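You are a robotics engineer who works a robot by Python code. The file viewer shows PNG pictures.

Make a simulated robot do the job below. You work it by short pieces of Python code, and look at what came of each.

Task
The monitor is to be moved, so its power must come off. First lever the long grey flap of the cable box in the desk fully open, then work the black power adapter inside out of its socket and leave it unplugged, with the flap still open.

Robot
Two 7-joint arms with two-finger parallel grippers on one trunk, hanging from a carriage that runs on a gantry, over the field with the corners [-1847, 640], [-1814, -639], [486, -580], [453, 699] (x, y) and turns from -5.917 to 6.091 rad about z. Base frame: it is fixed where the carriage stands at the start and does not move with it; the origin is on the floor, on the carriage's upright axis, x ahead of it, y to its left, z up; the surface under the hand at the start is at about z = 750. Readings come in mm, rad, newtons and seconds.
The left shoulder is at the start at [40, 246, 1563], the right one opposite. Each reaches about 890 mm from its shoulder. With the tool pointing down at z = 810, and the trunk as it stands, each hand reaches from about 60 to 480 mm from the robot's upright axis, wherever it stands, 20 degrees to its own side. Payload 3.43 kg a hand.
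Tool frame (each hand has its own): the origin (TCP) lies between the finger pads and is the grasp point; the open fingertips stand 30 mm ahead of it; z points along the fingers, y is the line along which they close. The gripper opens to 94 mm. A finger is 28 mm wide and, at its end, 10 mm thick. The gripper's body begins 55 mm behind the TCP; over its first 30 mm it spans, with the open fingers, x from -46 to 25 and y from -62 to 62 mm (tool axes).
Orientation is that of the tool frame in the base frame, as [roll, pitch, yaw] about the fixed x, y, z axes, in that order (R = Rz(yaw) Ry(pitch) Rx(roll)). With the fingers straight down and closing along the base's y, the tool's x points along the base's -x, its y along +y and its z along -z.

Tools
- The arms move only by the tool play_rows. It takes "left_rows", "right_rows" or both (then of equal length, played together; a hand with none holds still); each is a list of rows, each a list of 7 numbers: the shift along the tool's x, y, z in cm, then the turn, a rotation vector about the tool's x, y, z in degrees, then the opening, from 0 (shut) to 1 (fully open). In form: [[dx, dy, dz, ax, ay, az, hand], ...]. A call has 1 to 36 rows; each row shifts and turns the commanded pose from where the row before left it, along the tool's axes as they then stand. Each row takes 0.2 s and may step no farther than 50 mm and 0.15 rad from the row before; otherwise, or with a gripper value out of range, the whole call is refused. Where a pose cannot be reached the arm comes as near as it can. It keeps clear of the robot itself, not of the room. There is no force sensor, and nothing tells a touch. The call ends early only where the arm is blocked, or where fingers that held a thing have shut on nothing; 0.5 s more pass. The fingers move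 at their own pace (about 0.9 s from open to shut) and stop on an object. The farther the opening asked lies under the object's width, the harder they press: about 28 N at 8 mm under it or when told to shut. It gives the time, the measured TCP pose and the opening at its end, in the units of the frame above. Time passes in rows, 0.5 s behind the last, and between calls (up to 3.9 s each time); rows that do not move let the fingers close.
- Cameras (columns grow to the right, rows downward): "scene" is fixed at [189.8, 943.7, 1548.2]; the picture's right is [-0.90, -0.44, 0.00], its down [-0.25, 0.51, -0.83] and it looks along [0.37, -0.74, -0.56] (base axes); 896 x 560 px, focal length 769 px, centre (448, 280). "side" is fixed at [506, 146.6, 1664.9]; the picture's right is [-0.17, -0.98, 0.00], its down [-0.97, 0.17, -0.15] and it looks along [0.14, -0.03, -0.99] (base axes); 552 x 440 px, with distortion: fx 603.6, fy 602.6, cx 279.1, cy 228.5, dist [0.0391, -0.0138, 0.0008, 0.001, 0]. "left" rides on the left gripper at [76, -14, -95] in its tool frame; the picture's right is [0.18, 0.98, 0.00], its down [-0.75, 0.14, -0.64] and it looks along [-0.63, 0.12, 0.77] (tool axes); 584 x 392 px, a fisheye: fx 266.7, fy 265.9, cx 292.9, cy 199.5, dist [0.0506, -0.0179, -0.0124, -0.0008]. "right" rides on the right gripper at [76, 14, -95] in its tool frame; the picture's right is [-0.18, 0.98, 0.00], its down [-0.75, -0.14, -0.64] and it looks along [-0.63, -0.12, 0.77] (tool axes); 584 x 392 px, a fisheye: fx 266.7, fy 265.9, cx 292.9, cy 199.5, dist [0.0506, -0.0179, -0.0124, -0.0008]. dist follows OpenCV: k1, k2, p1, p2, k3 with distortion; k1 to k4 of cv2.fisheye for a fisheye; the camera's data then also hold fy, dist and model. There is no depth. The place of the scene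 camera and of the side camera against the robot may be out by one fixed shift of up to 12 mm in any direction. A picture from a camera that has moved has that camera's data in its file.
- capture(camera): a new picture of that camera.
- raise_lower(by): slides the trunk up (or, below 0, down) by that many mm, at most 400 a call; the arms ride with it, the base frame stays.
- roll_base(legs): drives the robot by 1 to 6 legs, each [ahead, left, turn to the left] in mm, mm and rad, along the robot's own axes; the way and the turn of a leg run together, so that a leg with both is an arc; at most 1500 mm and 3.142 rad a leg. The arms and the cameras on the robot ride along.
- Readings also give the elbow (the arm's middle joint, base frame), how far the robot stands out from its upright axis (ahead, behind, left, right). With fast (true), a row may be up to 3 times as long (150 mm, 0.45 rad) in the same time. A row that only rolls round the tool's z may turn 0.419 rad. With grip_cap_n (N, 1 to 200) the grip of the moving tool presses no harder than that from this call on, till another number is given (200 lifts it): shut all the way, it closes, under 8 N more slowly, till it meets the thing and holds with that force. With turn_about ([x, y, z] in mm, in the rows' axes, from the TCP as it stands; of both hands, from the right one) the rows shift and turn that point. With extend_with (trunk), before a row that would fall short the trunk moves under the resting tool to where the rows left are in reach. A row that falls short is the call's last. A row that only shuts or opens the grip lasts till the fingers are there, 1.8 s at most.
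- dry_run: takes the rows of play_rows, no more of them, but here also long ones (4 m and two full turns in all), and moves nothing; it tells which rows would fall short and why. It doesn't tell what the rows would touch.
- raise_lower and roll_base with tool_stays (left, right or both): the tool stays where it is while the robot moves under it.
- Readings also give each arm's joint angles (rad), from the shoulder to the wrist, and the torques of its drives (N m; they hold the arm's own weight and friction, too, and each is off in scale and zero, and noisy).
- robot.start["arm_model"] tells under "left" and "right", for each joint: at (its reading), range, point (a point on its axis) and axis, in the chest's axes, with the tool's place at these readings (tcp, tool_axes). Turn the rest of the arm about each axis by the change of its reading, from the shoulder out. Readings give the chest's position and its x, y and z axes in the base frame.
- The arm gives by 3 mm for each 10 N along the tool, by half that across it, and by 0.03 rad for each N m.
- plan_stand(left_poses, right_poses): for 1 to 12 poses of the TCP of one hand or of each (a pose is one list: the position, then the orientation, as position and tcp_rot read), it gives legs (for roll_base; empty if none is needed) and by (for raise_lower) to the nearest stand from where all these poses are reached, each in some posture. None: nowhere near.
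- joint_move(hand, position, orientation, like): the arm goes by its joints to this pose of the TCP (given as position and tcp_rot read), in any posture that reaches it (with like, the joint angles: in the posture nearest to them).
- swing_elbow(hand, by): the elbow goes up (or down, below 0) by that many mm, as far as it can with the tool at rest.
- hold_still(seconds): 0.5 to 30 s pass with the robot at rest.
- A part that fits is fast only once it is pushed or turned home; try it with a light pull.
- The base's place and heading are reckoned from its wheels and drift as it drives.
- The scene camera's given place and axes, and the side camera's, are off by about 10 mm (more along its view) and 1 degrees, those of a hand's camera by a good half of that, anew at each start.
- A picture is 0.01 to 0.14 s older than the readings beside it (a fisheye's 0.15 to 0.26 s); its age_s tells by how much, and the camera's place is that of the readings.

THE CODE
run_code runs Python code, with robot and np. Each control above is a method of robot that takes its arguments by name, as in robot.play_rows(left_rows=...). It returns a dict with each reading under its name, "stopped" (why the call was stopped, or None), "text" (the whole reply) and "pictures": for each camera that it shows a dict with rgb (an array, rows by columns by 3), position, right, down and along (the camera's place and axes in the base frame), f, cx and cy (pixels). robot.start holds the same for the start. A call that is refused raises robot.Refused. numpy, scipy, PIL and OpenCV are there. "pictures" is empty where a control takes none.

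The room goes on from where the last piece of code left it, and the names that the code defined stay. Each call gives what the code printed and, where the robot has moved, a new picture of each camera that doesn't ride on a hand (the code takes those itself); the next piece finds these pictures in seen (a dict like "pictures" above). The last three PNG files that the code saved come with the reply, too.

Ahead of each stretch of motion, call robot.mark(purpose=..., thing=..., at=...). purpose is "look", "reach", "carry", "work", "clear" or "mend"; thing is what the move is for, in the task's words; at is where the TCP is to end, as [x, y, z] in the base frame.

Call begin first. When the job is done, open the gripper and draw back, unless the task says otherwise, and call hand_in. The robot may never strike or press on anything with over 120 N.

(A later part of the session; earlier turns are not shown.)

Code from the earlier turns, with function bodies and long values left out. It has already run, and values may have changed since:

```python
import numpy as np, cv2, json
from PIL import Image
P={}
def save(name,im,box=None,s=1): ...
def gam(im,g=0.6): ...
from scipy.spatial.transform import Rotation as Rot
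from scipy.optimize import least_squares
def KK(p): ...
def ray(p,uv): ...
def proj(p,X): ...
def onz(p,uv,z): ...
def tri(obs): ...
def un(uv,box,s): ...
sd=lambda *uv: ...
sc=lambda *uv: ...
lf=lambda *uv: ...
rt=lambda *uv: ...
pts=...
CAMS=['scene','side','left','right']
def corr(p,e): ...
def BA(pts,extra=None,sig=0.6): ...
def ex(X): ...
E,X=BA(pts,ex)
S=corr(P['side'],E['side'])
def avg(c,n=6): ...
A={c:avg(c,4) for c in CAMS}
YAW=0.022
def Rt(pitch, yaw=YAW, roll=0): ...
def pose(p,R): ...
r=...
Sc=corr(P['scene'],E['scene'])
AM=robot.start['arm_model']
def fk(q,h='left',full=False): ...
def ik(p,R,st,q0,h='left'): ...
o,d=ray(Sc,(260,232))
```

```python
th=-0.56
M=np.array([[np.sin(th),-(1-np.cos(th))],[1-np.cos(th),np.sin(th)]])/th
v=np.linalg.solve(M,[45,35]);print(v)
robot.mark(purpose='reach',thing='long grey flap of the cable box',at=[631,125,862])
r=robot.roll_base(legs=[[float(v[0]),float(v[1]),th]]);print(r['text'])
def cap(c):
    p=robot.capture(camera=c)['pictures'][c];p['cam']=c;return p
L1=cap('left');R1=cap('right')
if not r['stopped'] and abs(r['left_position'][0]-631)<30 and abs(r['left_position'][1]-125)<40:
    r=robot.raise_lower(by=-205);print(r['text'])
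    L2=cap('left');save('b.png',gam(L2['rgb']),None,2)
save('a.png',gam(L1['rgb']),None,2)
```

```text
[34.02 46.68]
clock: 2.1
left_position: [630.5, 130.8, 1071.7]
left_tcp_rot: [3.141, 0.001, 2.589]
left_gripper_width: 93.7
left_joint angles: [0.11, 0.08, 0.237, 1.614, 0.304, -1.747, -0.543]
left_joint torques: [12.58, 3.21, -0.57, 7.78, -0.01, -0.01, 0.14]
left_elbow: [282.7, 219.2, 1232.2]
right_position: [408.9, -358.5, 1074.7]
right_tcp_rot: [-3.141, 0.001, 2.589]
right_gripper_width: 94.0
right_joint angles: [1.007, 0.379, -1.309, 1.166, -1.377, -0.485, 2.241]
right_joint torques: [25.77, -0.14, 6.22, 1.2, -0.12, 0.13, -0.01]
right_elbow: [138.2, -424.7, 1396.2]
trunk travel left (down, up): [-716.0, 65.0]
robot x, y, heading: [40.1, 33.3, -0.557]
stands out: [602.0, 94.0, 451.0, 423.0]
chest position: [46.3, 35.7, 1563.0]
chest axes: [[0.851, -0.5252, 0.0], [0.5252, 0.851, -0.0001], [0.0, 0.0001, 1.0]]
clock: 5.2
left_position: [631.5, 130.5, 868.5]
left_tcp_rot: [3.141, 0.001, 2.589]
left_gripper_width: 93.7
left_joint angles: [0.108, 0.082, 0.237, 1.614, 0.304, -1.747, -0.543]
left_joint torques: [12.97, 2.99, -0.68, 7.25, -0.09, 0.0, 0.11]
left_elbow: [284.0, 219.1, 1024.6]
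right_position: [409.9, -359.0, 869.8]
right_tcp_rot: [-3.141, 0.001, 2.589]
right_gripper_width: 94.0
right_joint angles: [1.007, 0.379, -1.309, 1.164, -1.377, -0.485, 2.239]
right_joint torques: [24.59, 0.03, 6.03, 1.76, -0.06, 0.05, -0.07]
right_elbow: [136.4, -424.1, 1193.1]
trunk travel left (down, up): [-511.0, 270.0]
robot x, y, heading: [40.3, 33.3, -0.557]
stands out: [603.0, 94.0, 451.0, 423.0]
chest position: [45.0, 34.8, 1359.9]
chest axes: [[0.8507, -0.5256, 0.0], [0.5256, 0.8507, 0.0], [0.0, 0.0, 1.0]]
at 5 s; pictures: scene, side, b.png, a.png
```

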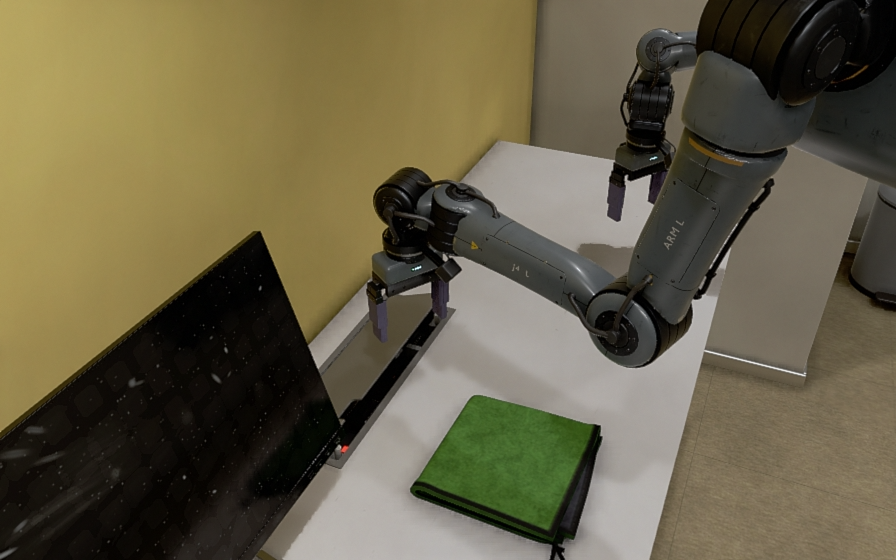

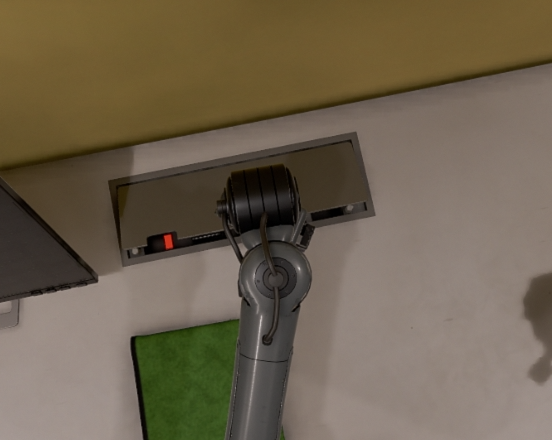

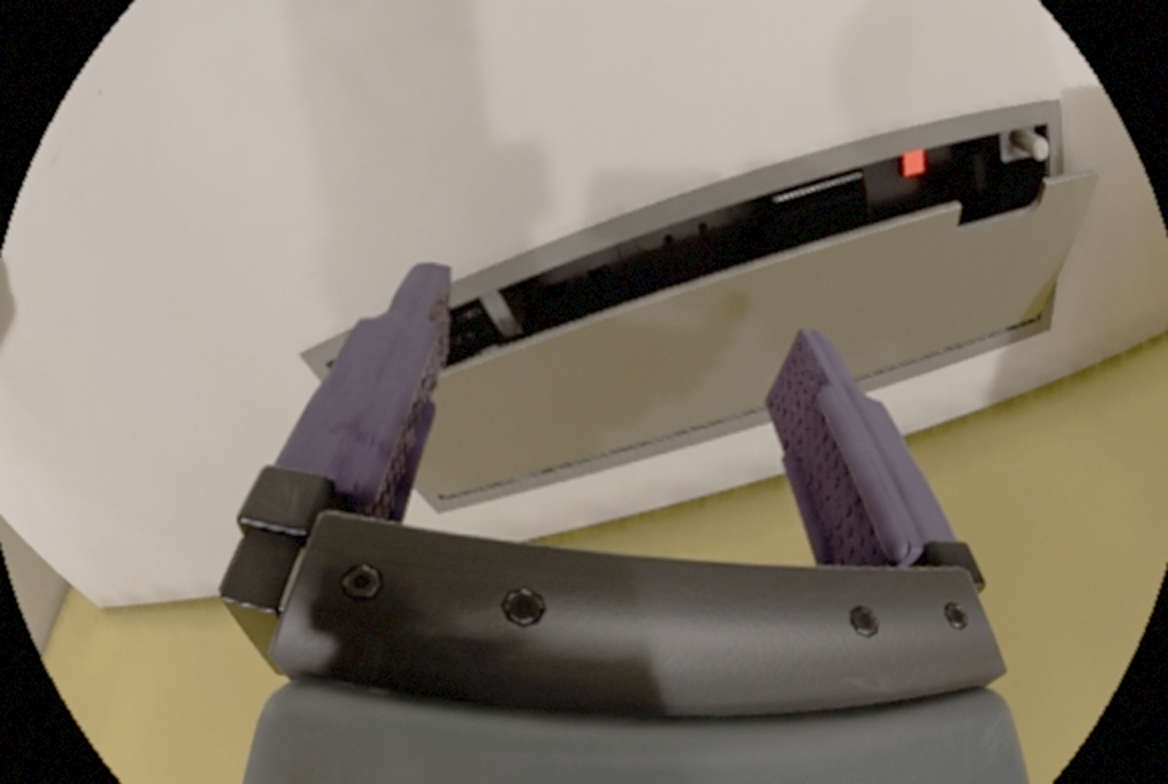

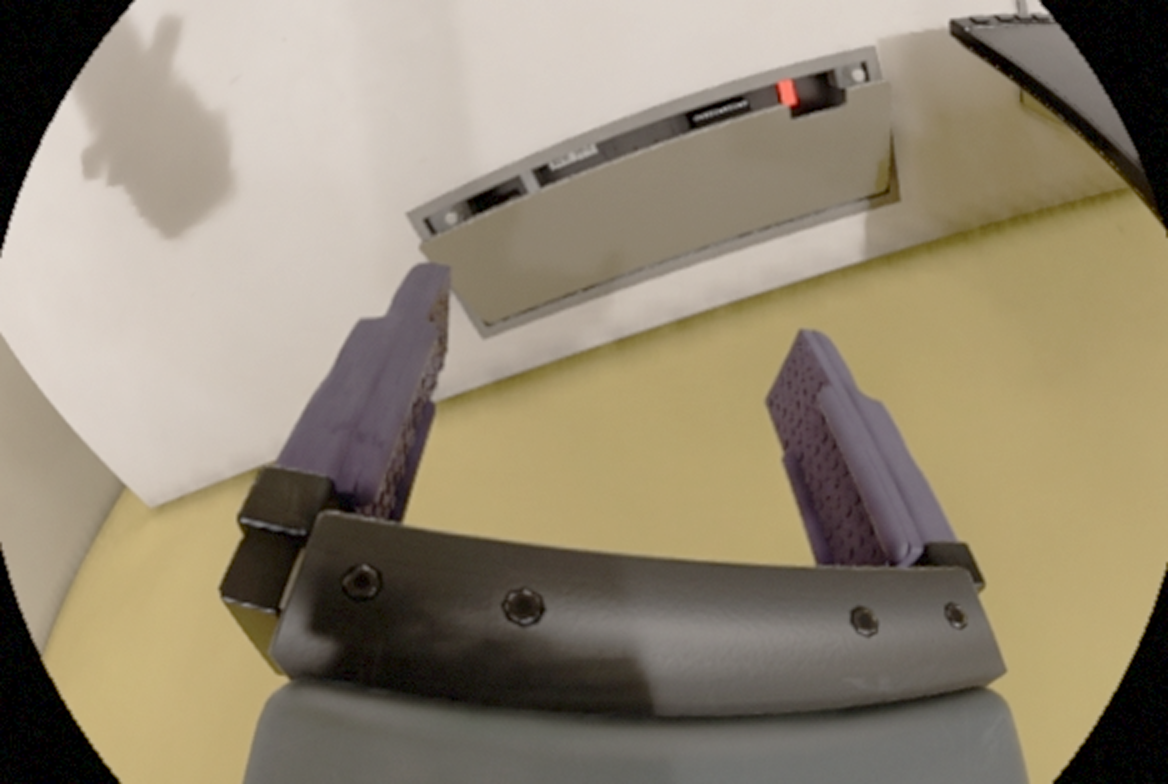

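```python
l1=lambda *uv:(L1,un(uv,(0,0),2))
l2=lambda *uv:(L2,un(uv,(0,0),2))
import copy
pts2={k:list(v) for k,v in pts.items()}
pts2['frame near left']+=[l1(876,45),l2(1060,99)]
pts2['frame near right']+=[l1(405,213),l2(299,353)]
pts2['frame far right']+=[l1(485,338),l2(438,512)]
pts2['frame far left']+=[l1(901,202),l2(1050,330)]
pts2['flap near right']+=[l1(419,246)]
pts2['flap near left']+=[l1(890,81),l2(1098,173)]
pts2['notch r']+=[l1(789,104),l2(960,204)]
pts2['notch l']+=[l1(845,90),l2(1045,181)]
pts2['flap far left']+=[l1(889,191),l2(1040,318)]
pts2['flap far right']=[sd(1044,121),l1(487,323),l2(441,496)]
pts2['pin L']+=[l1(858,74),l2(1041,151)]
pts2['pin R']+=[l1(451,218)]
pts2['text l']=[l1(747,103),l2(860,176),(P['side'],un((412,295),(110,180),5))]
pts2['text r']=[l1(694,119),l2(776,200),(P['side'],un((556,270),(110,180),5))]
del pts2['red']
np.set_printoptions(precision=1)
E,X=BA(pts2,ex)
print('--- new hand pictures + fixed cams only')
pts3={k:[o for o in v if o[0] is not P['left'] and o[0] is not P['right']] for k,v in pts2.items()}
E3,X3=BA(pts3,ex)
im=cv2.resize(gam(L2['rgb']),None,fx=2,fy=2)
Rr=Rot.from_euler('xyz',r['left_tcp_rot']);pp=np.array(r['left_position'])
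for e,col in [(np.zeros(6),(255,0,0)),(E['left'],(0,255,0))]:
    for x in(-14,14):
        for y in(-57,-47,47,57):
            u=proj(corr(L2,e),pp+Rr.apply([x,y,30]))[0];cv2.circle(im,tuple(int(a*2+1) for a in u),2,col,-1)
Image.fromarray(im).save('a.png')
```

```text
frame near left [620.9 351.5 754.8] [0.2, 0.1, 0.8, 0.5, 0.3, 0.7]
frame near right [630.6 -45.2 754.1] [0.5, 0.4, 0.1, 1.3, 1.7]
frame far right [768.1 -41.5 754. ] [0.8, 0.2, 0.2, 0.3, 0.3, 1.4]
frame far left [758.5 354.5 754.6] [0.3, 0.7, 0.3, 0.3, 0.7]
flap near right [649.4 -28.  798. ] [0.8, 0.8, 1.6]
flap near left [642.1 339.3 792.5] [0.3, 1.5, 0.5, 0.5, 0.9]
notch r [642.3 257.4 793.3] [0.7, 0.6, 0.6, 0.4, 0.5]
notch l [640.7 301.6 794.7] [0.6, 0.7, 0.6, 1.2, 0.5]
flap far left [745.3 342.4 756.7] [0.8, 0.4, 0.2, 0.4]
pin L [639.7 326.3 765.9] [0.6, 0.5, 0.5, 0.2, 0.9, 0.9]
pin R [647.1  -5.9 767.5] [0.8, 0.8, 1.6]
flap far right [757.1 -32.8 749.2] [0.3, 0.5, 0.1]
text l [647.6 241.6 734.3] [0.5, 0.1, 0.4]
text r [645.7 196.8 741.2] [1.2, 1.1, 0.7]
scene [ 4.2 -4.7  2.3] [0.1 1.  0.3]
side [ 11.6  -5.4 -14.4] [-0.2  0.4  0.1]
left [-14.2  -3.7  -2.5] [-0.1  0.1 -0.2]
right [ 1.3 -2.  -0.3] [ 0.4  0.2 -0.4]
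--- new hand pictures + fixed cams only
frame near left [629.2 366.1 753.4] [0.5, 0.3, 0.3, 0.5]
frame near right [639.4 -29.9 753. ] [0.4, 1.5, 1.0]
frame far right [776.3 -25.9 753. ] [0.5, 0.3, 0.6, 1.2]
frame far left [767.4 369.7 753.4] [0.6, 0.2, 0.6]
flap near right [654.8  -8.3 813.1] [0.2, 0.2]
flap near left [650.2 352.4 793.2] [0.2, 0.2, 0.2]
notch r [651.2 271.4 791.5] [0.5, 0.7, 0.0, 0.5]
notch l [649.4 315.8 793.4] [0.6, 0.5, 0.8, 0.4]
flap far left [754. 357. 756.] [0.8, 0.5, 0.2]
pin L [648.3 340.5 764.6] [0.6, 0.4, 0.9, 1.0]
pin R [651.9  13.9 786.6] [0.0, 0.0]
flap far right [764.9 -17.  749.2] [0.6, 0.4, 0.3]
text l [657.1 256.5 730.7] [0.3, 0.3, 0.6]
text r [655.3 211.2 737.7] [0.8, 0.6, 0.2]
scene [-2.4 -1.4 -5.7] [-0.1  0.7  0.6]
side [ 3.6 -5.5 -7.6] [ 0.1 -0.1  0.1]
left [ 0.  -1.5  1.1] [ 0.   0.5 -0.2]
right [-0.  0. -0.] [-0. -0.  0.]
at 5 s; pictures: a.png
```

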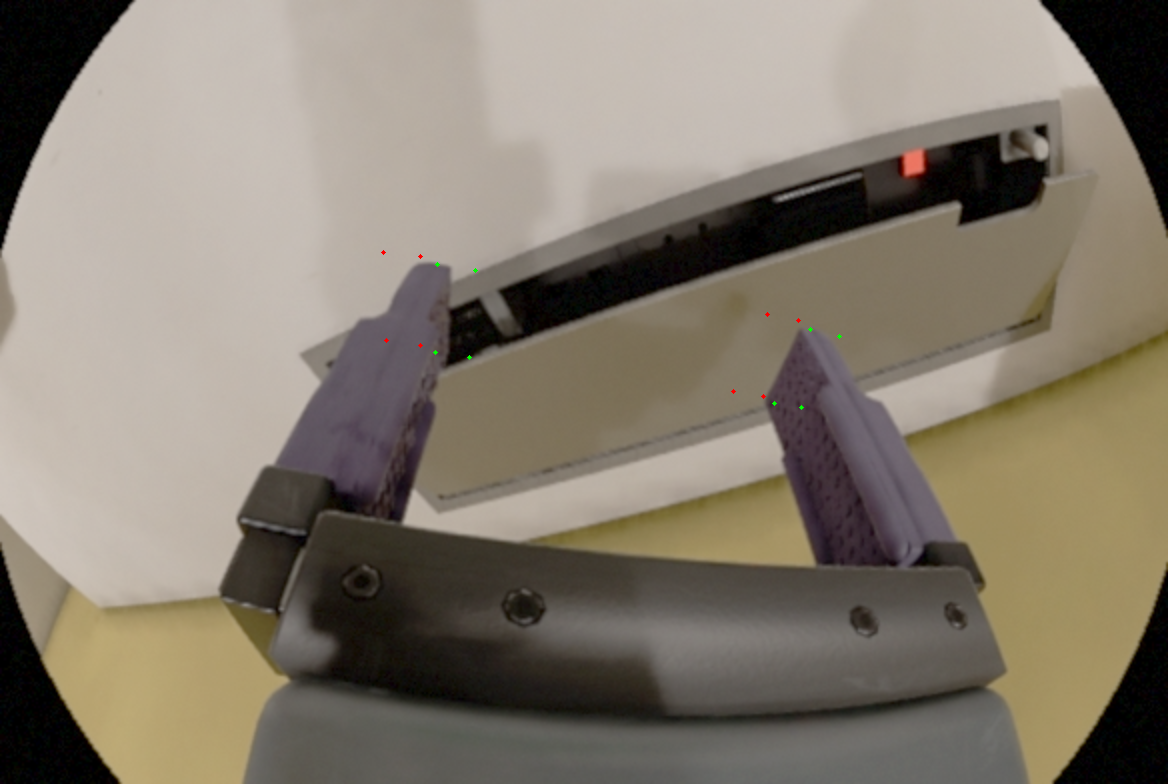

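```python
FIX=[(L2,pp+Rr.apply(t),un(u,(0,0),2)) for t,u in [([14,46.9,30],(800,328)),([-14,46.9,30],(766,403)),([14,-46.9,30],(451,266))]]
OLD=[id(P['left']),id(P['right'])]
def drift(p,d):
    R=Rot.from_euler('z',d[2]*.01);c=np.array([650,150,0.])
    q=dict(p);q['position']=R.apply(p['position']-c)+c+[d[0],d[1],0]
    for k in('right','down','along'):q[k]=R.apply(p[k])
    return q
def BA(pts,extra=None,sig=0.5):
    names=list(pts);X0=np.array([tri(pts[k])[0] for k in names])
    hp=[]
    for k in names:
        for p,uv in pts[k]:
            if p['cam'] in('left','right') and id(p) not in hp: hp.append(id(p))
    n0=27+6*len(hp)
    def unpack(v):
        E={c:v[6*i:6*i+6]*[1,1,1,.01,.01,.01] for i,c in enumerate(CAMS)}
        X=dict(zip(names,v[n0:].reshape(-1,3)));cache={}
        def C(p):
            if id(p) not in cache:
                q=corr(p,E[p['cam']])
                if id(p) in OLD:q=drift(q,v[24:27])
                if id(p) in hp:
                    i=hp.index(id(p));q=corr(q,v[27+6*i:33+6*i]*[1,1,1,.01,.01,.01])
                cache[id(p)]=q
            return cache[id(p)]
        return E,X,C
    def res(v):
        E,X,C=unpack(v);r=[]
        for k in names:
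            for p,uv in pts[k]: r+=list((proj(C(p),X[k])[0]-uv)/sig)
        for p,x,uv in FIX: r+=list((proj(corr(p,E[p['cam']]),x)[0]-uv)/1.0)
        for c in CAMS:
            s=[9,9,12,.012,.012,.012] if c in('scene','side') else [4,4,5,.007,.007,.007]
            r+=list(E[c]/s)
        r+=list(v[24:27]/[8,8,1.]);r+=list((v[27:n0].reshape(-1,6)/[.7,.7,.7,.15,.15,.15]).ravel())
        if extra: r+=list(extra(X))
        return np.array(r)
    v=least_squares(res,np.r_[np.zeros(n0),X0.ravel()],loss='soft_l1',f_scale=2).x
    E,X,C=unpack(v)
    for k in names: print(k,X[k],[np.round(np.linalg.norm(proj(C(p),X[k])[0]-uv),1).item() for p,uv in pts[k]])
    for c in CAMS: print(c,E[c][:3],np.degrees(E[c][3:]))
    print('drift',v[24:27])
    return E,X
E,X=BA(pts2,ex)
```

```text
frame near left [626.9 354.8 748.8] [0.1, 0.3, 0.7, 0.4, 0.3, 0.5]
frame near right [635.8 -44.4 748.8] [0.3, 0.5, 0.1, 0.2, 0.5]
frame far right [774.4 -41.  748.7] [0.5, 0.2, 0.4, 0.2, 1.0, 0.2]
frame far left [765.2 357.5 749. ] [0.2, 0.5, 0.3, 0.2, 0.1]
flap near right [654.2 -25.9 793.9] [0.5, 0.4, 0.8]
flap near left [648.4 343.1 785.9] [0.3, 1.2, 0.3, 0.2, 0.7]
notch r [648.3 260.4 787.4] [0.7, 0.5, 0.6, 0.3, 0.4]
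notch l [646.8 304.9 788.6] [0.6, 0.7, 0.5, 0.8, 0.5]
flap far left [752.4 345.7 750.2] [0.7, 0.1, 0.5, 0.2]
pin L [646.  329.6 759.4] [0.6, 0.6, 0.6, 0.1, 0.8, 1.0]
pin R [652.   -3.8 763.4] [0.5, 0.5, 0.8]
flap far right [761.8 -30.8 747. ] [0.4, 0.6, 0.2]
text l [654.3 244.8 726.6] [0.1, 0.3, 0.5]
text r [652.1 199.5 734.3] [0.6, 0.6, 0.6]
scene [-0.4  0.  -3.3] [0.2 1.  0.5]
side [  8.2  -7.2 -13. ] [-0.1  0.4  0.2]
left [-8.3 -4.5  2.4] [-0.3 -0.2 -0.2]
right [ 2.9 -1.9  3.5] [ 0.3  0.1 -0.3]
drift [0.4 0.1 0.1]
at 5 s; pictures: none, as the robot has not moved
```

```python
from scipy.spatial.transform import Slerp
def cur(r): return np.array(r['left_position'],float),Rot.from_euler('xyz',r['left_tcp_rot'])
def mkrows(p0,R0,way):
    rows=[]
    for p,R,g in way:
        p=np.array(p,float)
        rows.append([float(a) for a in list(R0.inv().apply(p-p0)/10)+list((R0.inv()*R).as_rotvec(degrees=True))+[g]]);p0,R0=p,R
    return rows
def seg(p0,R0,p1,R1,n,g0,g1=None,ease=True):
    g1=g0 if g1 is None else g1
    s=Slerp([0,1],Rot.concatenate([R0,R1]));out=[]
    for i in range(1,n+1):
        t=i/n
        u=(0.5*t+0.5*(3*t*t-2*t**3)) if ease else t
        out.append((np.array(p0)*(1-u)+np.array(p1)*u,s(min(u,1)),g0+(g1-g0)*t))
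    return out
def show(r):
    print(r['stopped'],r['clock'],r['left_position'],r['left_tcp_rot'],r['left_gripper_width']);print(' q',r['left_joint angles'],'tau',r['left_joint torques'],'elbow',r['left_elbow'],'chest',r['chest position'])
KT=np.array([-14,0,30.])
YL=125
def tcpK(x,z,R,y=YL): return np.array([x,y+(x-650)*YAW,z])-R.apply(KT)
R40=Rt(40)
p0,R0=cur(r)
way=seg(p0,R0,tcpK(634,781,R40),R40,9,1,0)
way=[(p,R,max(0,1-(i+1)/5)) for i,(p,R,g) in enumerate(way)]
for p,R,g in way: print(p,[ (p+R.apply([-14,s*(10+47*min(1,g+.5)),30])) for s in(-1,1)])
rows=mkrows(p0,R0,way)
print(robot.dry_run(left_rows=rows)['text'])
```

```text
[629.5 130.  863.2] [array([615.3,  73.1, 833.1]), array([671.1, 172.5, 834.7])]
[626.7 129.4 855.7] [array([617.8,  71.2, 825.9]), array([667.8, 173.6, 829.3])]
[623.4 128.6 846.7] [array([622.6,  73.7, 818. ]), array([661.8, 170.6, 822.5])]
[619.7 127.7 836.8] [array([628.3,  81.3, 810.2]), array([654.2, 163. , 814.5])]
[615.8 126.8 826.6] [array([632.6,  89.8, 802.8]), array([647.5, 155. , 806.1])]
[612.1 125.9 816.8] [array([633.7,  89.8, 795.6]), array([643.4, 156. , 798.4])]
[608.8 125.1 807.8] [array([634.3,  90.1, 789.4]), array([639.4, 156.9, 791.3])]
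[606.  124.5 800.3] [array([634.7,  90.6, 784.4]), array([635.9, 157.6, 785.3])]
[604. 124. 795.] [array([634.7,  91.2, 781. ]), array([633.3, 158.1, 781. ])]
every row is in reach
at 5 s; pictures: scene, side
```

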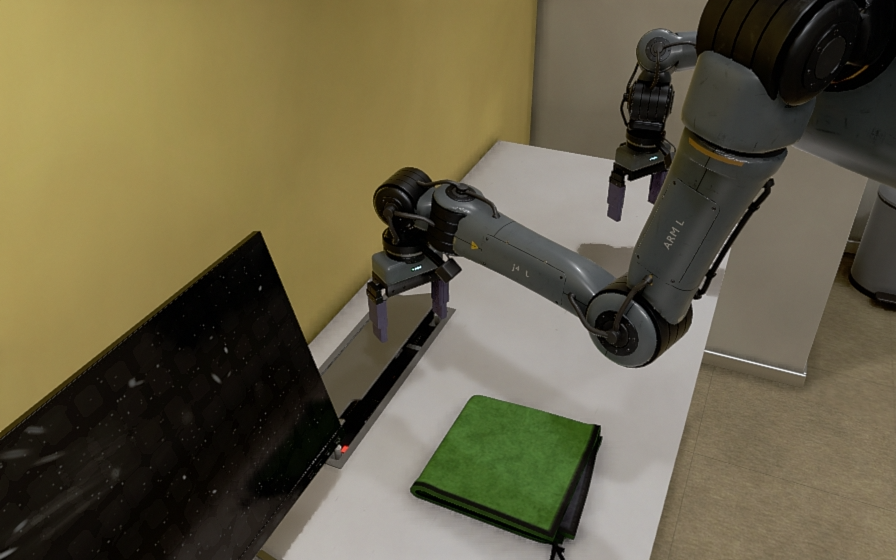

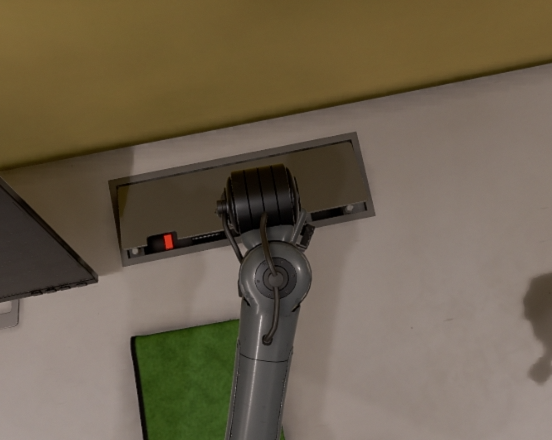

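```python
robot.mark(purpose='reach',thing='long grey flap of the cable box',at=way[-1][0].tolist())
r=robot.play_rows(left_rows=rows);show(r);CMD=way[-1]
L3=cap('left');im=cv2.resize(gam(L3['rgb']),None,fx=2,fy=2,interpolation=cv2.INTER_CUBIC)
def dots(im,p,Xs,s=2,col=(0,255,0),off=(0,0)):
    for u in proj(corr(p,E[p['cam']]),np.array(Xs)): cv2.circle(im,tuple(int(round((a-o+.5)*s-.5)) for a,o in zip(u,off)),2,col,-1)
dots(im,L3,[[651-(y-130)*YAW,y,789] for y in range(0,340,20)]);dots(im,L3,[[632-(y-130)*YAW,y,749] for y in range(0,340,20)],col=(255,0,0))
Image.fromarray(im).save('a.png')
```

```text
None 7.4 [604.2, 123.6, 793.4] [3.138, 0.696, -3.119] 0.0
 q [-0.218, -0.176, 0.222, 1.679, 0.393, -0.696, -0.089] tau [6.35, -0.09, -2.34, 8.24, -0.23, 0.68, 0.17] elbow [146.4, 201.1, 1022.2] chest [45.7, 35.2, 1359.6]
at 7 s; pictures: scene, side, a.png
```

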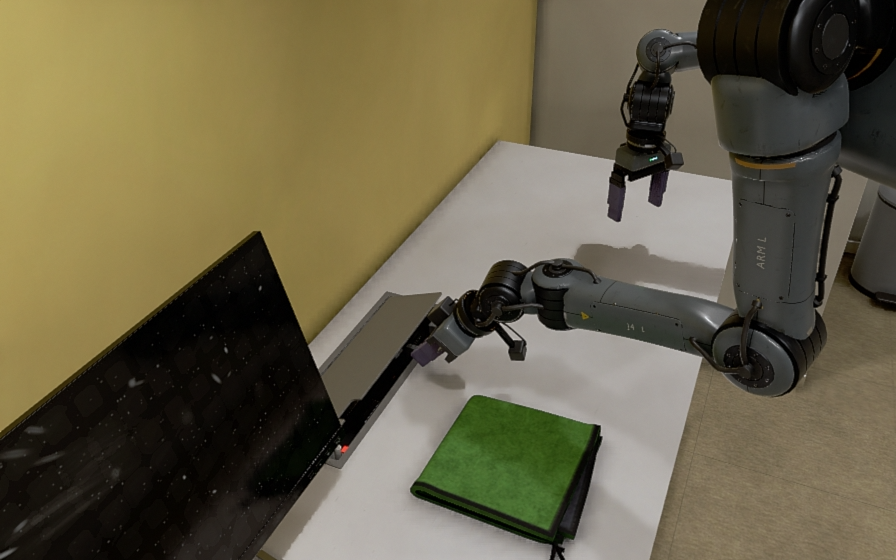

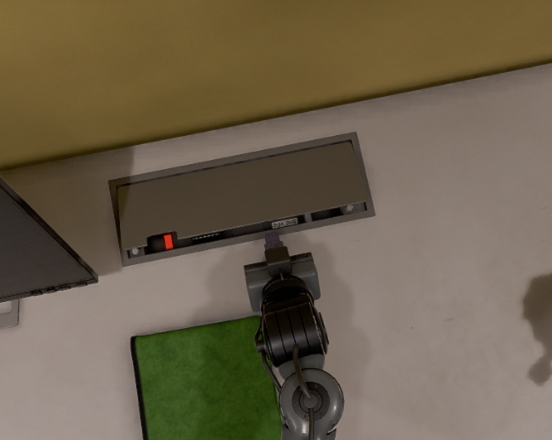

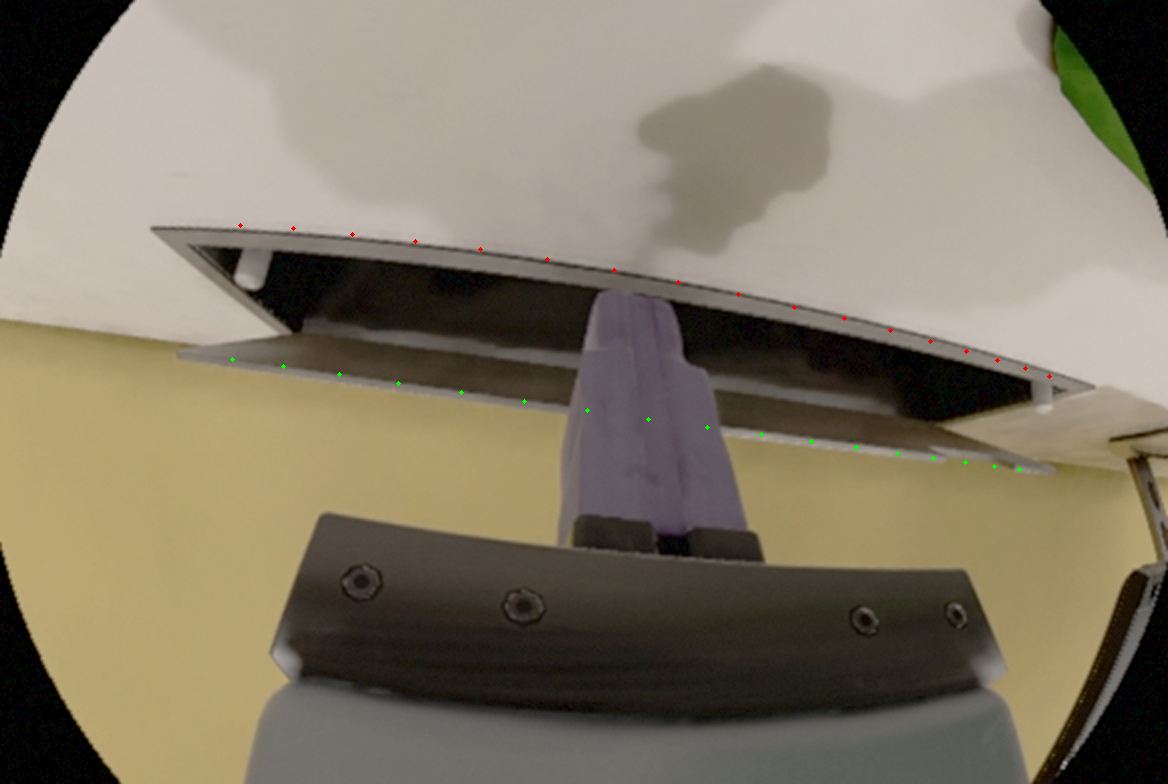

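```python
H=np.array([756.,747.])
def arcK(a,rad): return H+rad*np.array([-np.cos(np.radians(a)),np.sin(np.radians(a))])
p0,R0=cur(r)
Ks=[(643,777),(653,776),(661,776.5),(666,779.5)]+[arcK(a,rad) for a,rad in [(23,93),(27.5,92),(33,91),(39,90),(45,90),(51,90),(57,90),(63,90),(69,90),(74,90),(78,90)]]
way=[(tcpK(k[0],k[1],R40),R40,0) for k in Ks]
rows=mkrows(p0,R0,way)
d=robot.dry_run(left_rows=rows)['text'];print(d)
if 'every row' in d:
    robot.mark(purpose='work',thing='long grey flap of the cable box',at=way[-1][0].tolist())
    r=robot.play_rows(left_rows=rows);show(r);print(way[-1][0])
    L4=cap('left');save('a.png',gam(L4['rgb'],.5),None,2)
```

```text
every row is in reach
None 10.8 [705.8, 127.0, 850.6] [-3.138, 0.695, -3.122] 0.0
 q [0.019, -0.059, 0.283, 1.59, 0.363, -0.876, -0.098] tau [13.68, 3.33, -1.8, 9.12, -0.02, 1.34, 0.13] elbow [232.0, 195.4, 1017.8] chest [45.4, 35.2, 1359.6]
[707.3 126.3 849. ]
at 11 s; pictures: scene, side, a.png
```

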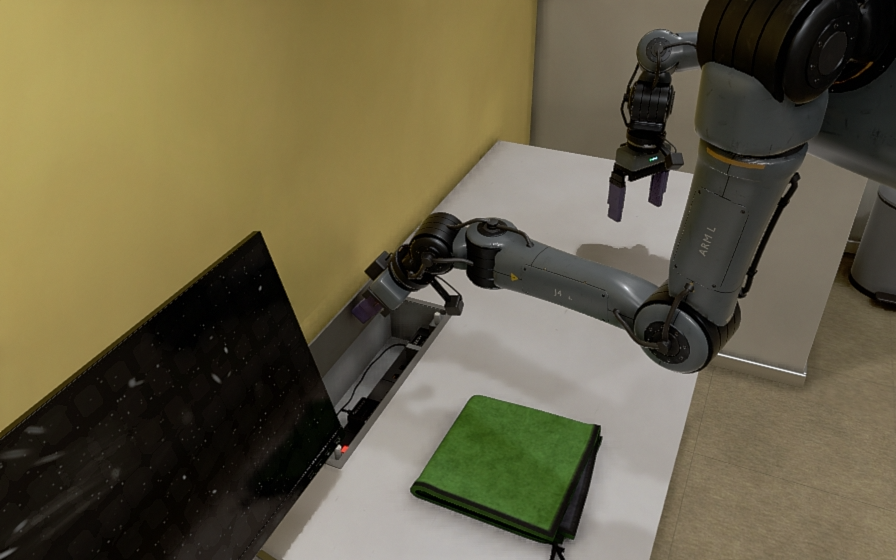

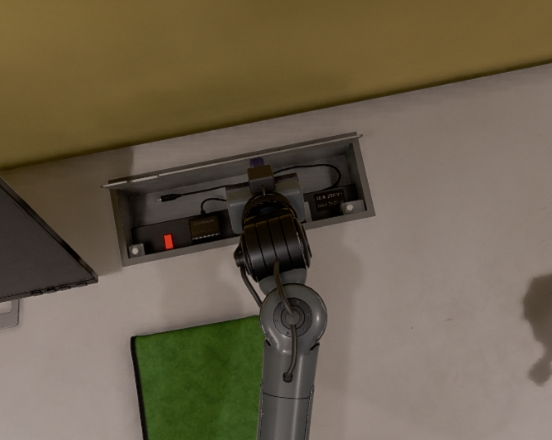

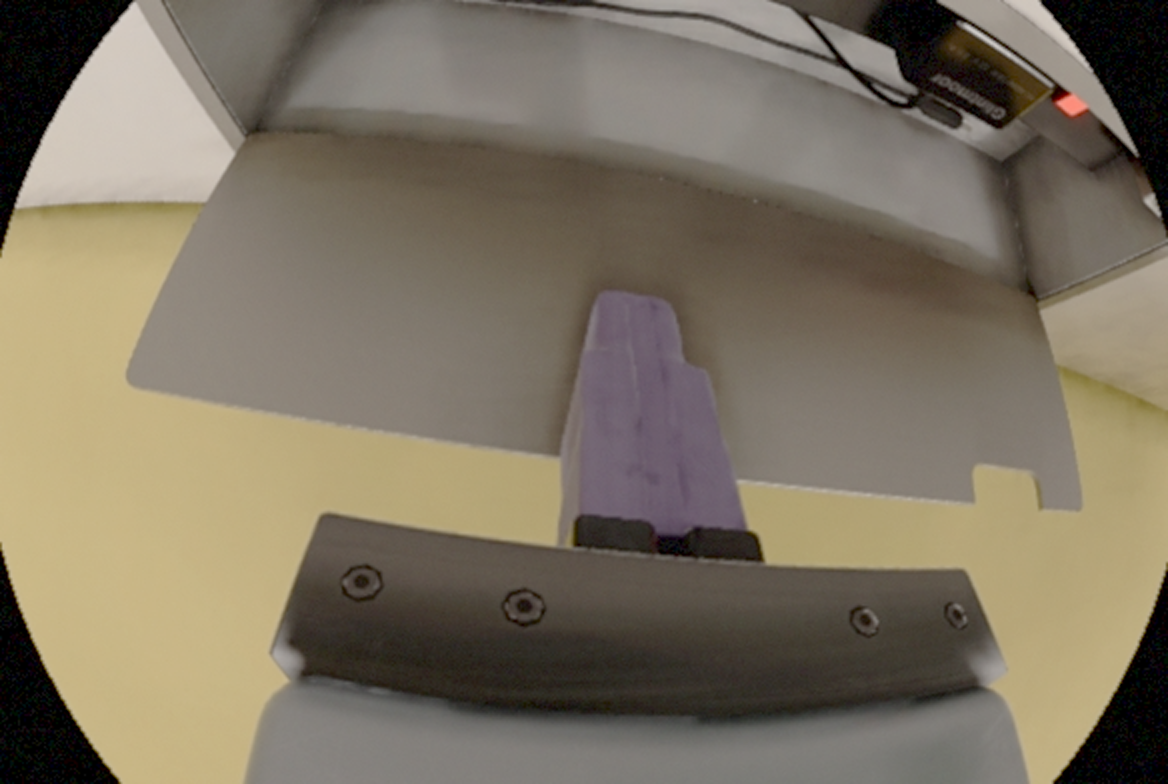

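```python
CMDp=way[-1][0]+(CMD[0]-p0);CMDR=R40
def force(r,r0):
    q=r['left_joint angles'];p,R,J=fk(q,full=True)
    Jv=np.array([np.cross(a,p-o)/1000 for o,a in J])
    dt=np.array(r['left_joint torques'])-r0['left_joint torques'];w=1/np.array([.6,.5,.3,.4,.12,.12,.1])
    F=np.linalg.lstsq(Jv*w[:,None],dt*w,rcond=None)[0]
    return Rot.from_euler('z',r['robot x, y, heading'][2]).apply(F)
def go(way,**k):
    global CMDp,CMDR,r
    r=robot.play_rows(left_rows=mkrows(CMDp,CMDR,way),**k);CMDp,CMDR=np.array(way[-1][0],float),way[-1][1]
    return r
r78=r
robot.mark(purpose='work',thing='long grey flap of the cable box',at=tcpK(*arcK(100,91),R40).tolist())
for As in [(82,86,90),(94,),(98,),(102,)]:
    go([(tcpK(*arcK(a,91),R40),R40,0) for a in As])
    lag=CMDp-r['left_position'];print(As,'lag',lag,'F',force(r,r78));show(r)
    if r['stopped'] or lag[0]>2.8: break
L5=cap('left');save('a.png',gam(L5['rgb'],.5),None,2)
S5=cap('side');save('b.png',gam(S5['rgb'],.5),(90,100,400,290),4)
```

```text
(82, 86, 90) lag [1.  0.8 1.5] F [-1.  -0.7 -0. ]
None 11.7 [725.0, 125.9, 850.5] [-3.139, 0.697, -3.123] 0.0
 q [0.07, -0.04, 0.295, 1.536, 0.347, -0.874, -0.091] tau [13.76, 2.84, -2.19, 8.93, -0.16, 1.12, 0.11] elbow [253.1, 190.7, 1020.5] chest [45.7, 35.3, 1359.6]
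(94,) lag [ 0.9 -0.2  1.4] F [ 1.2 -1.1 -2.2]
None 12.2 [731.4, 127.0, 850.4] [-3.139, 0.697, -3.123] 0.0
 q [0.087, -0.033, 0.3, 1.511, 0.342, -0.871, -0.087] tau [14.21, 3.3, -2.12, 8.27, -0.3, 1.06, 0.17] elbow [258.1, 192.1, 1022.0] chest [45.6, 35.3, 1359.6]
(98,) lag [1.6 0.6 0.8] F [ 2.3 -0.9 -3.4]
None 12.9 [737.1, 126.4, 850.3] [-3.139, 0.697, -3.121] 0.0
 q [0.103, -0.026, 0.305, 1.494, 0.335, -0.867, -0.086] tau [14.21, 3.54, -2.09, 7.73, -0.18, 1.08, 0.16] elbow [264.8, 190.7, 1024.6] chest [45.4, 35.2, 1359.6]
(102,) lag [ 7.7  0.7 -0.1] F [ 14.3  -0.8 -10.1]
None 13.4 [737.2, 126.4, 850.1] [-3.139, 0.697, -3.121] 0.0
 q [0.108, -0.024, 0.307, 1.487, 0.332, -0.867, -0.084] tau [15.48, 4.81, -0.67, 6.84, -0.35, 2.09, 0.15] elbow [266.6, 188.8, 1026.1] chest [42.8, 35.0, 1358.7]
at 13 s; pictures: scene, side, a.png, b.png
```

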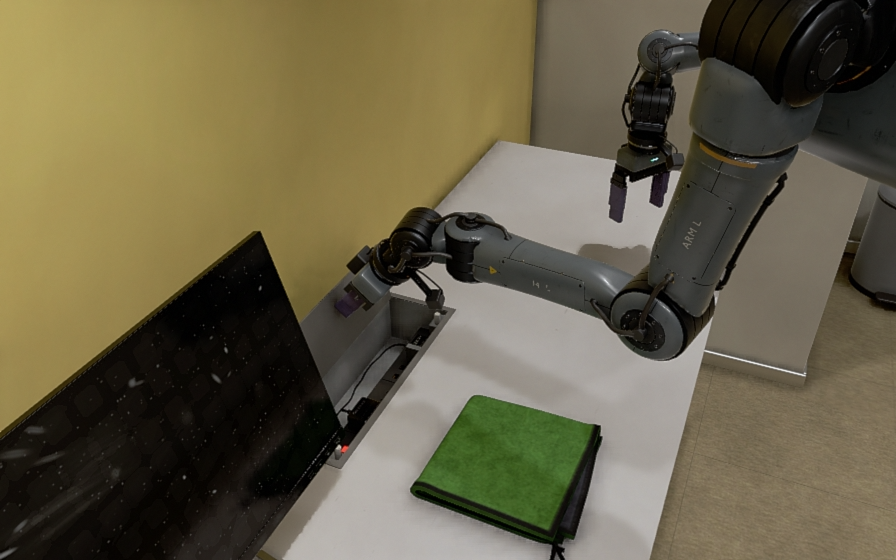

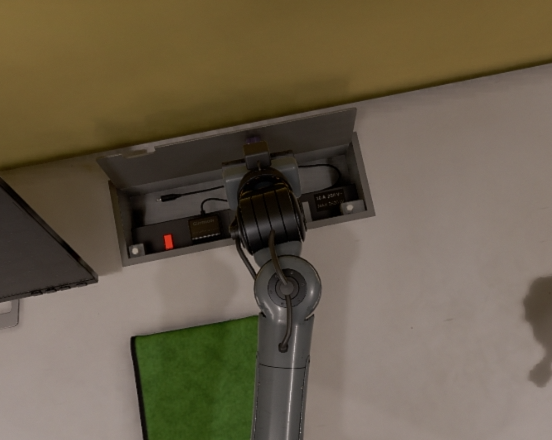

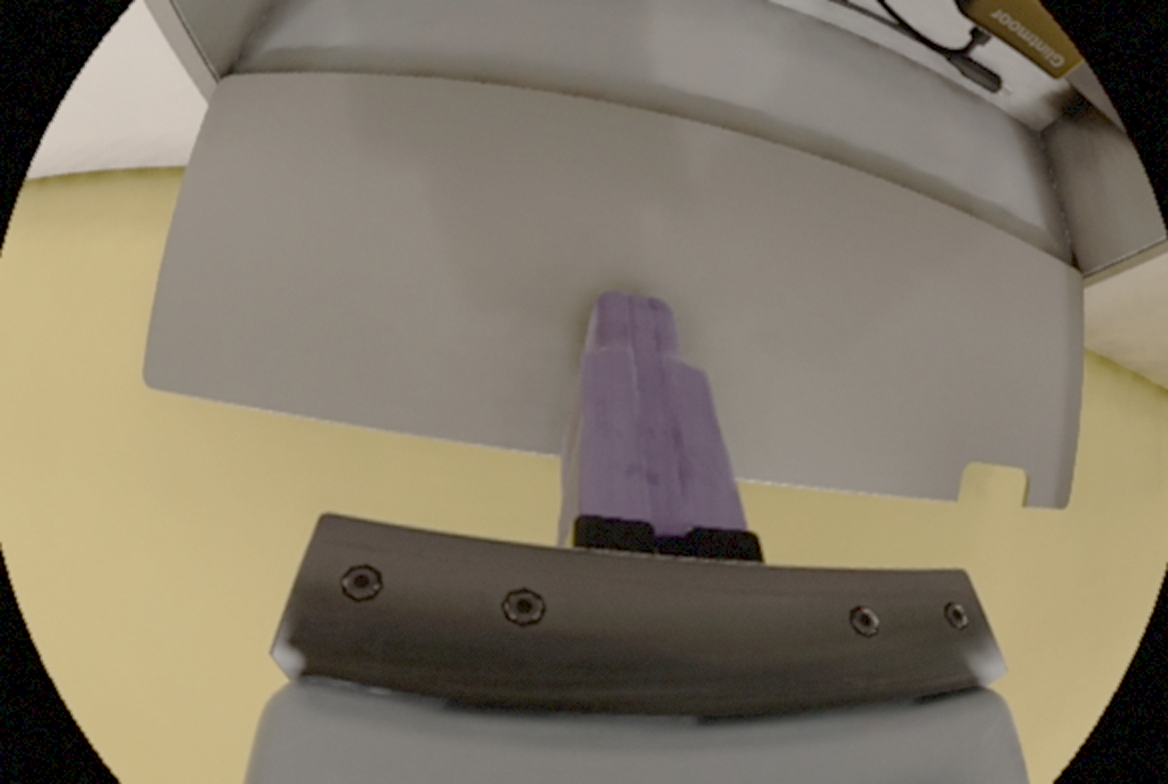

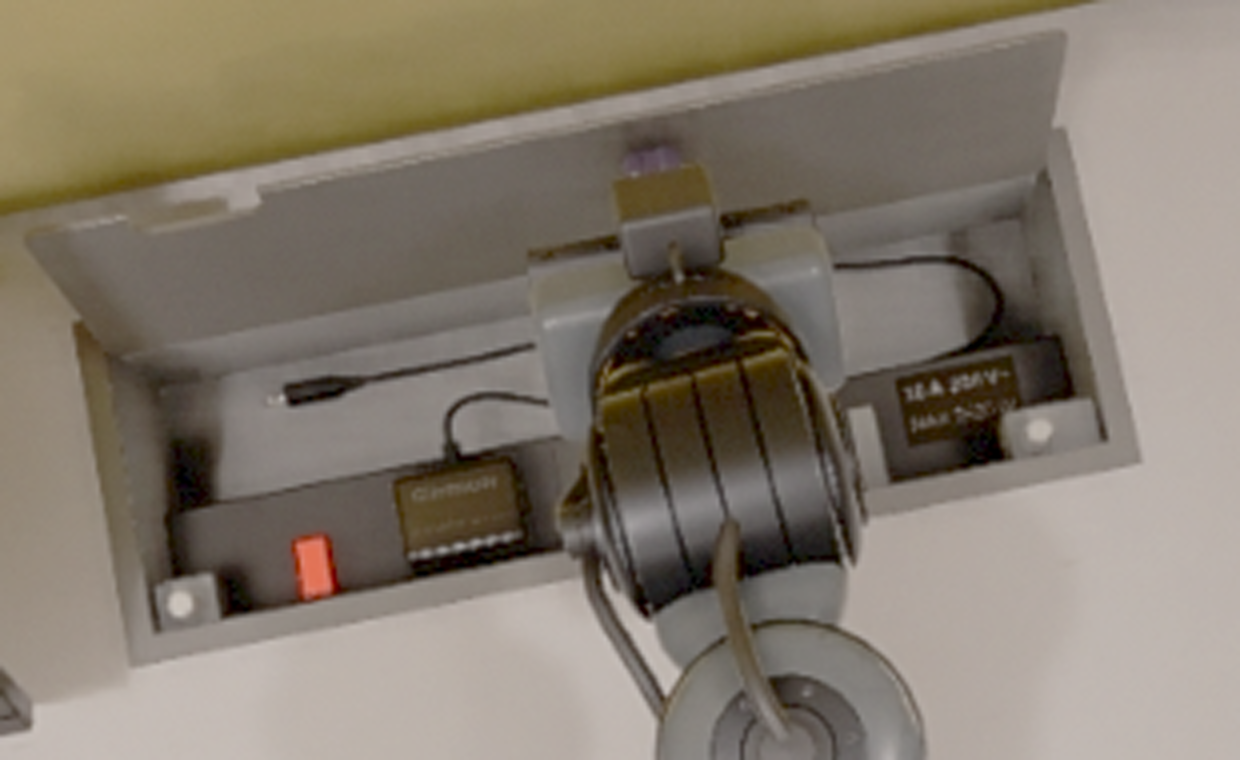

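```python
S5=avg('side',4);C5=avg('scene',4)
save('a.png',gam(L4['rgb'],.45),(400,0,570,90),8)
save('b.png',gam(S5['rgb'],.45),(120,180,250,270),10)
save('c.png',gam(C5['rgb'],.4),(320,320,440,470),7)
```

```text
at 13 s; pictures: a.png, b.png, c.png
```

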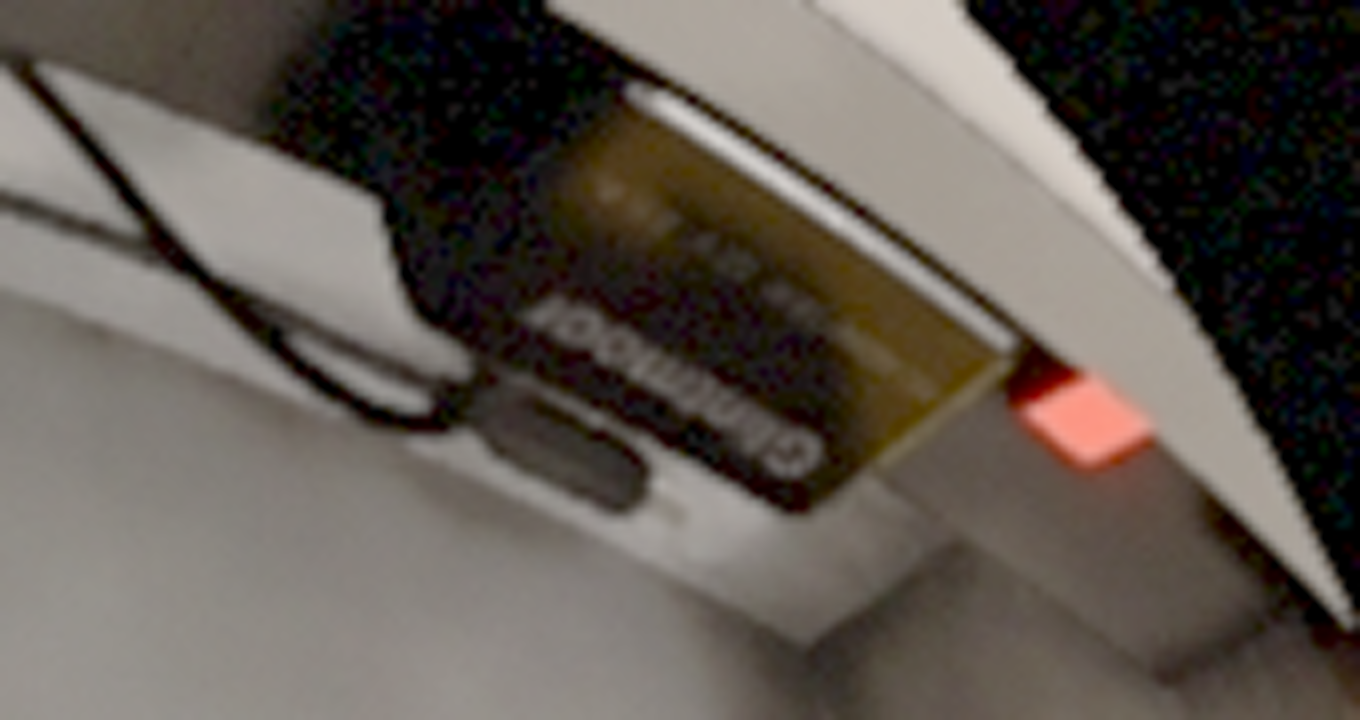

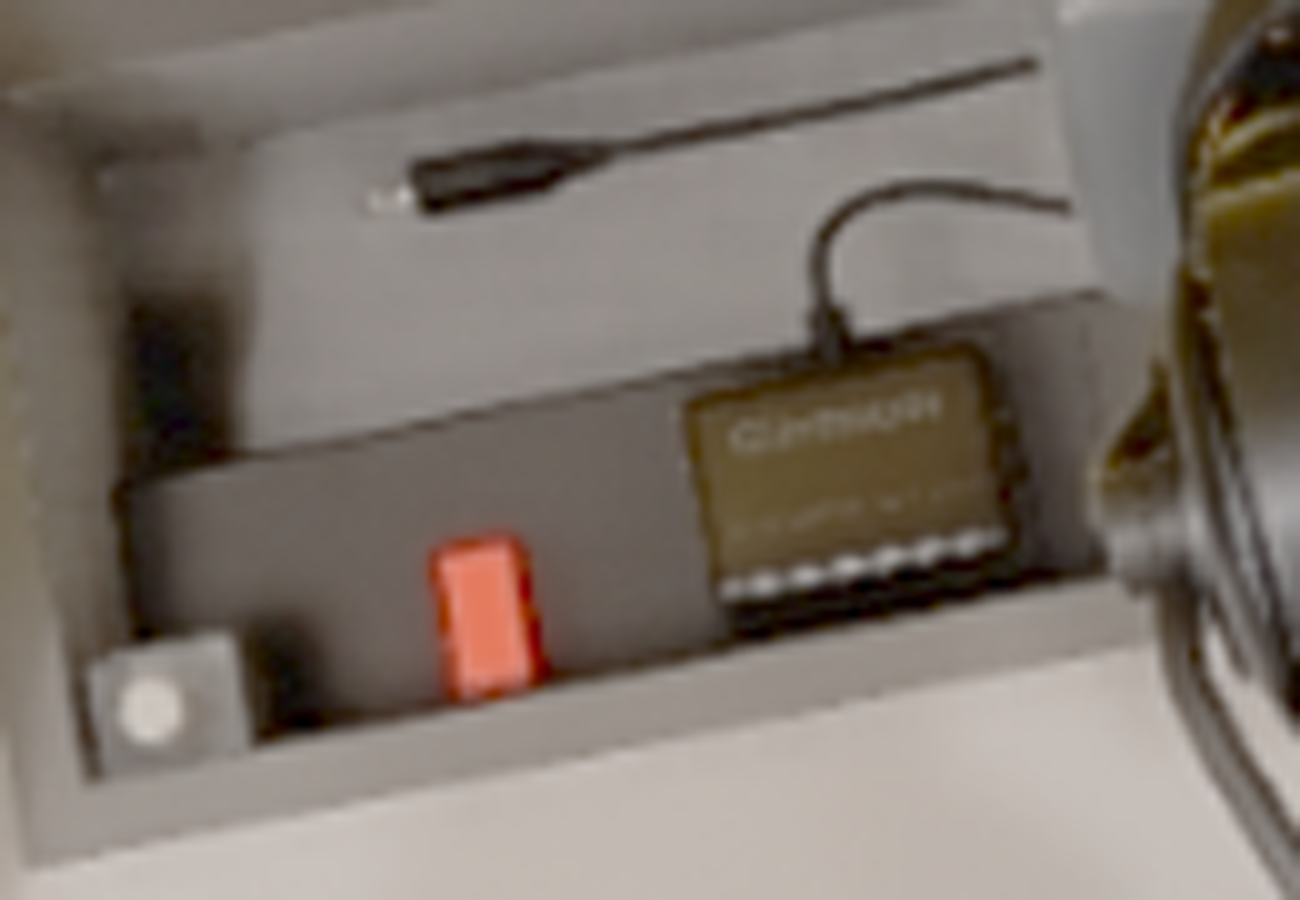

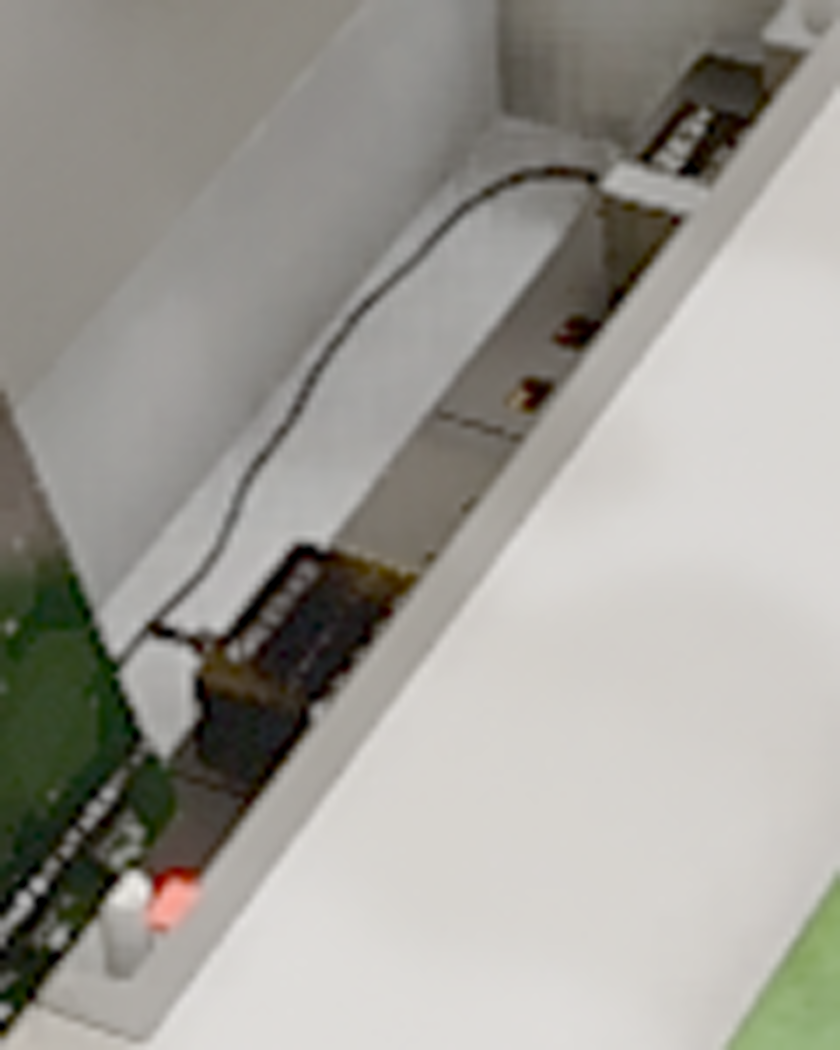

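```python
l3=lambda *uv:(L3,un(uv,(0,0),2));l4=lambda *uv:(L4,un(uv,(0,0),2));l5=lambda *uv:(L5,un(uv,(0,0),2))
l4z=lambda *uv:(L4,un(uv,(400,0),8));s5=lambda *uv:(S5,un(uv,(120,180),10));c5=lambda *uv:(C5,un(uv,(320,320),7));s5b=lambda *uv:(S5,un(uv,(90,100),4))
pts4={k:list(v) for k,v in pts2.items()}
pts4['frame near right']+=[l3(151,229)];pts4['frame near left']+=[l3(1096,386)]
pts4['flap near right']+=[l3(177,357)];pts4['flap near left']+=[l3(1055,472)];pts4['notch r']+=[l3(945,462)]
pts4['pin L']+=[l3(1042,407)];pts4['pin R']+=[l3(248,282)]
pts4['text l']+=[l4z(1012,343),c5(310,715)];pts4['text r']+=[l4z(630,88)]
pts4['ad far l']=[l4z(803,510),s5(688,402),c5(205,662),l5(1060,78)]
pts4['ad far r']=[s5(975,343),c5(303,546),l4z(455,342)]
pts4['sw far l']=[l4z(1093,470),s5(436,548),l2(925,175),l1(799,104)][:3]
pts4['sw far r']=[l4z(1022,412),s5(517,535),l2(904,177)]
pts4['strip far l']=[l4z(1160,680),s5(120,487)]
pts4['strip far r']=[s5b(1060,336),c5(705,52)]
pts4['floor far r']=[s5b(1022,217),c5(498,115)]
pts4['floor far l']=[s5(100,170),l4z(808,640),l5(1041,131)]
pts4['dc plug']=[s5(418,188),l4z(640,495),l5(1000,86)]
E,X=BA(pts4,ex)
```

```text
frame near left [624.9 356.1 751. ] [0.3, 0.2, 0.9, 0.6, 0.3, 0.2, 1.6]
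frame near right [634.6 -41.1 751.9] [0.5, 0.2, 0.2, 0.6, 0.8, 1.0]
frame far right [772.  -38.1 751.4] [0.5, 0.5, 0.2, 0.2, 1.0, 0.4]
frame far left [762.7 358.6 751.7] [0.3, 0.5, 0.2, 0.3, 0.1]
flap near right [653.6 -25.9 791.7] [1.4, 0.4, 0.7, 0.3]
flap near left [645.7 343.6 789.7] [0.3, 1.5, 0.6, 0.5, 0.8, 1.0]
notch r [646.1 261.  791.4] [0.5, 1.3, 0.8, 0.4, 0.2, 0.6]
notch l [644.9 306.  791.1] [0.5, 0.8, 0.5, 0.8, 0.4]
flap far left [750.1 346.9 752.8] [0.6, 0.2, 0.4, 0.2]
pin L [644.3 331.  761.1] [0.6, 0.9, 0.6, 0.3, 0.7, 1.1, 0.8]
pin R [650.9  -2.7 762.9] [0.9, 0.4, 0.8, 0.2]
flap far right [759.8 -28.1 749.3] [0.5, 0.6, 0.2]
text l [652.1 246.4 730.4] [0.3, 0.9, 0.4, 0.5, 0.9]
text r [652.8 201.5 730.6] [0.3, 1.4, 1.1, 0.8]
ad far l [681.  245.9 732.1] [0.4, 1.1, 0.6, 0.2]
ad far r [681.7 203.4 734.3] [1.8, 1.8, 0.4]
sw far l [669.9 294.1 706.9] [0.6, 0.1, 0.5]
sw far r [669.6 281.2 706.2] [0.2, 0.3, 0.4]
strip far l [691.7 344.5 698.5] [0.5, 0.7]
strip far r [699.2 -28.6 701. ] [0.1, 0.1]
floor far r [762.5 -29.8 657.5] [0.1, 0.1]
floor far l [753.2 349.  657.8] [0.1, 0.5, 0.5]
dc plug [738.4 294.7 666.6] [0.2, 0.3, 0.3]
scene [ 1.  -5.1 -9.7] [0.  1.  0.3]
side [ 10.8  -7.8 -12. ] [-0.2  0.2  0.1]
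left [-8.6 -4.3  1.1] [-0.2 -0.2 -0.1]
right [ 4.4 -2.   2.3] [ 0.4  0.1 -0.4]
drift [1.3 1.5 0.1]
at 13 s; pictures: none, as the robot has not moved
```

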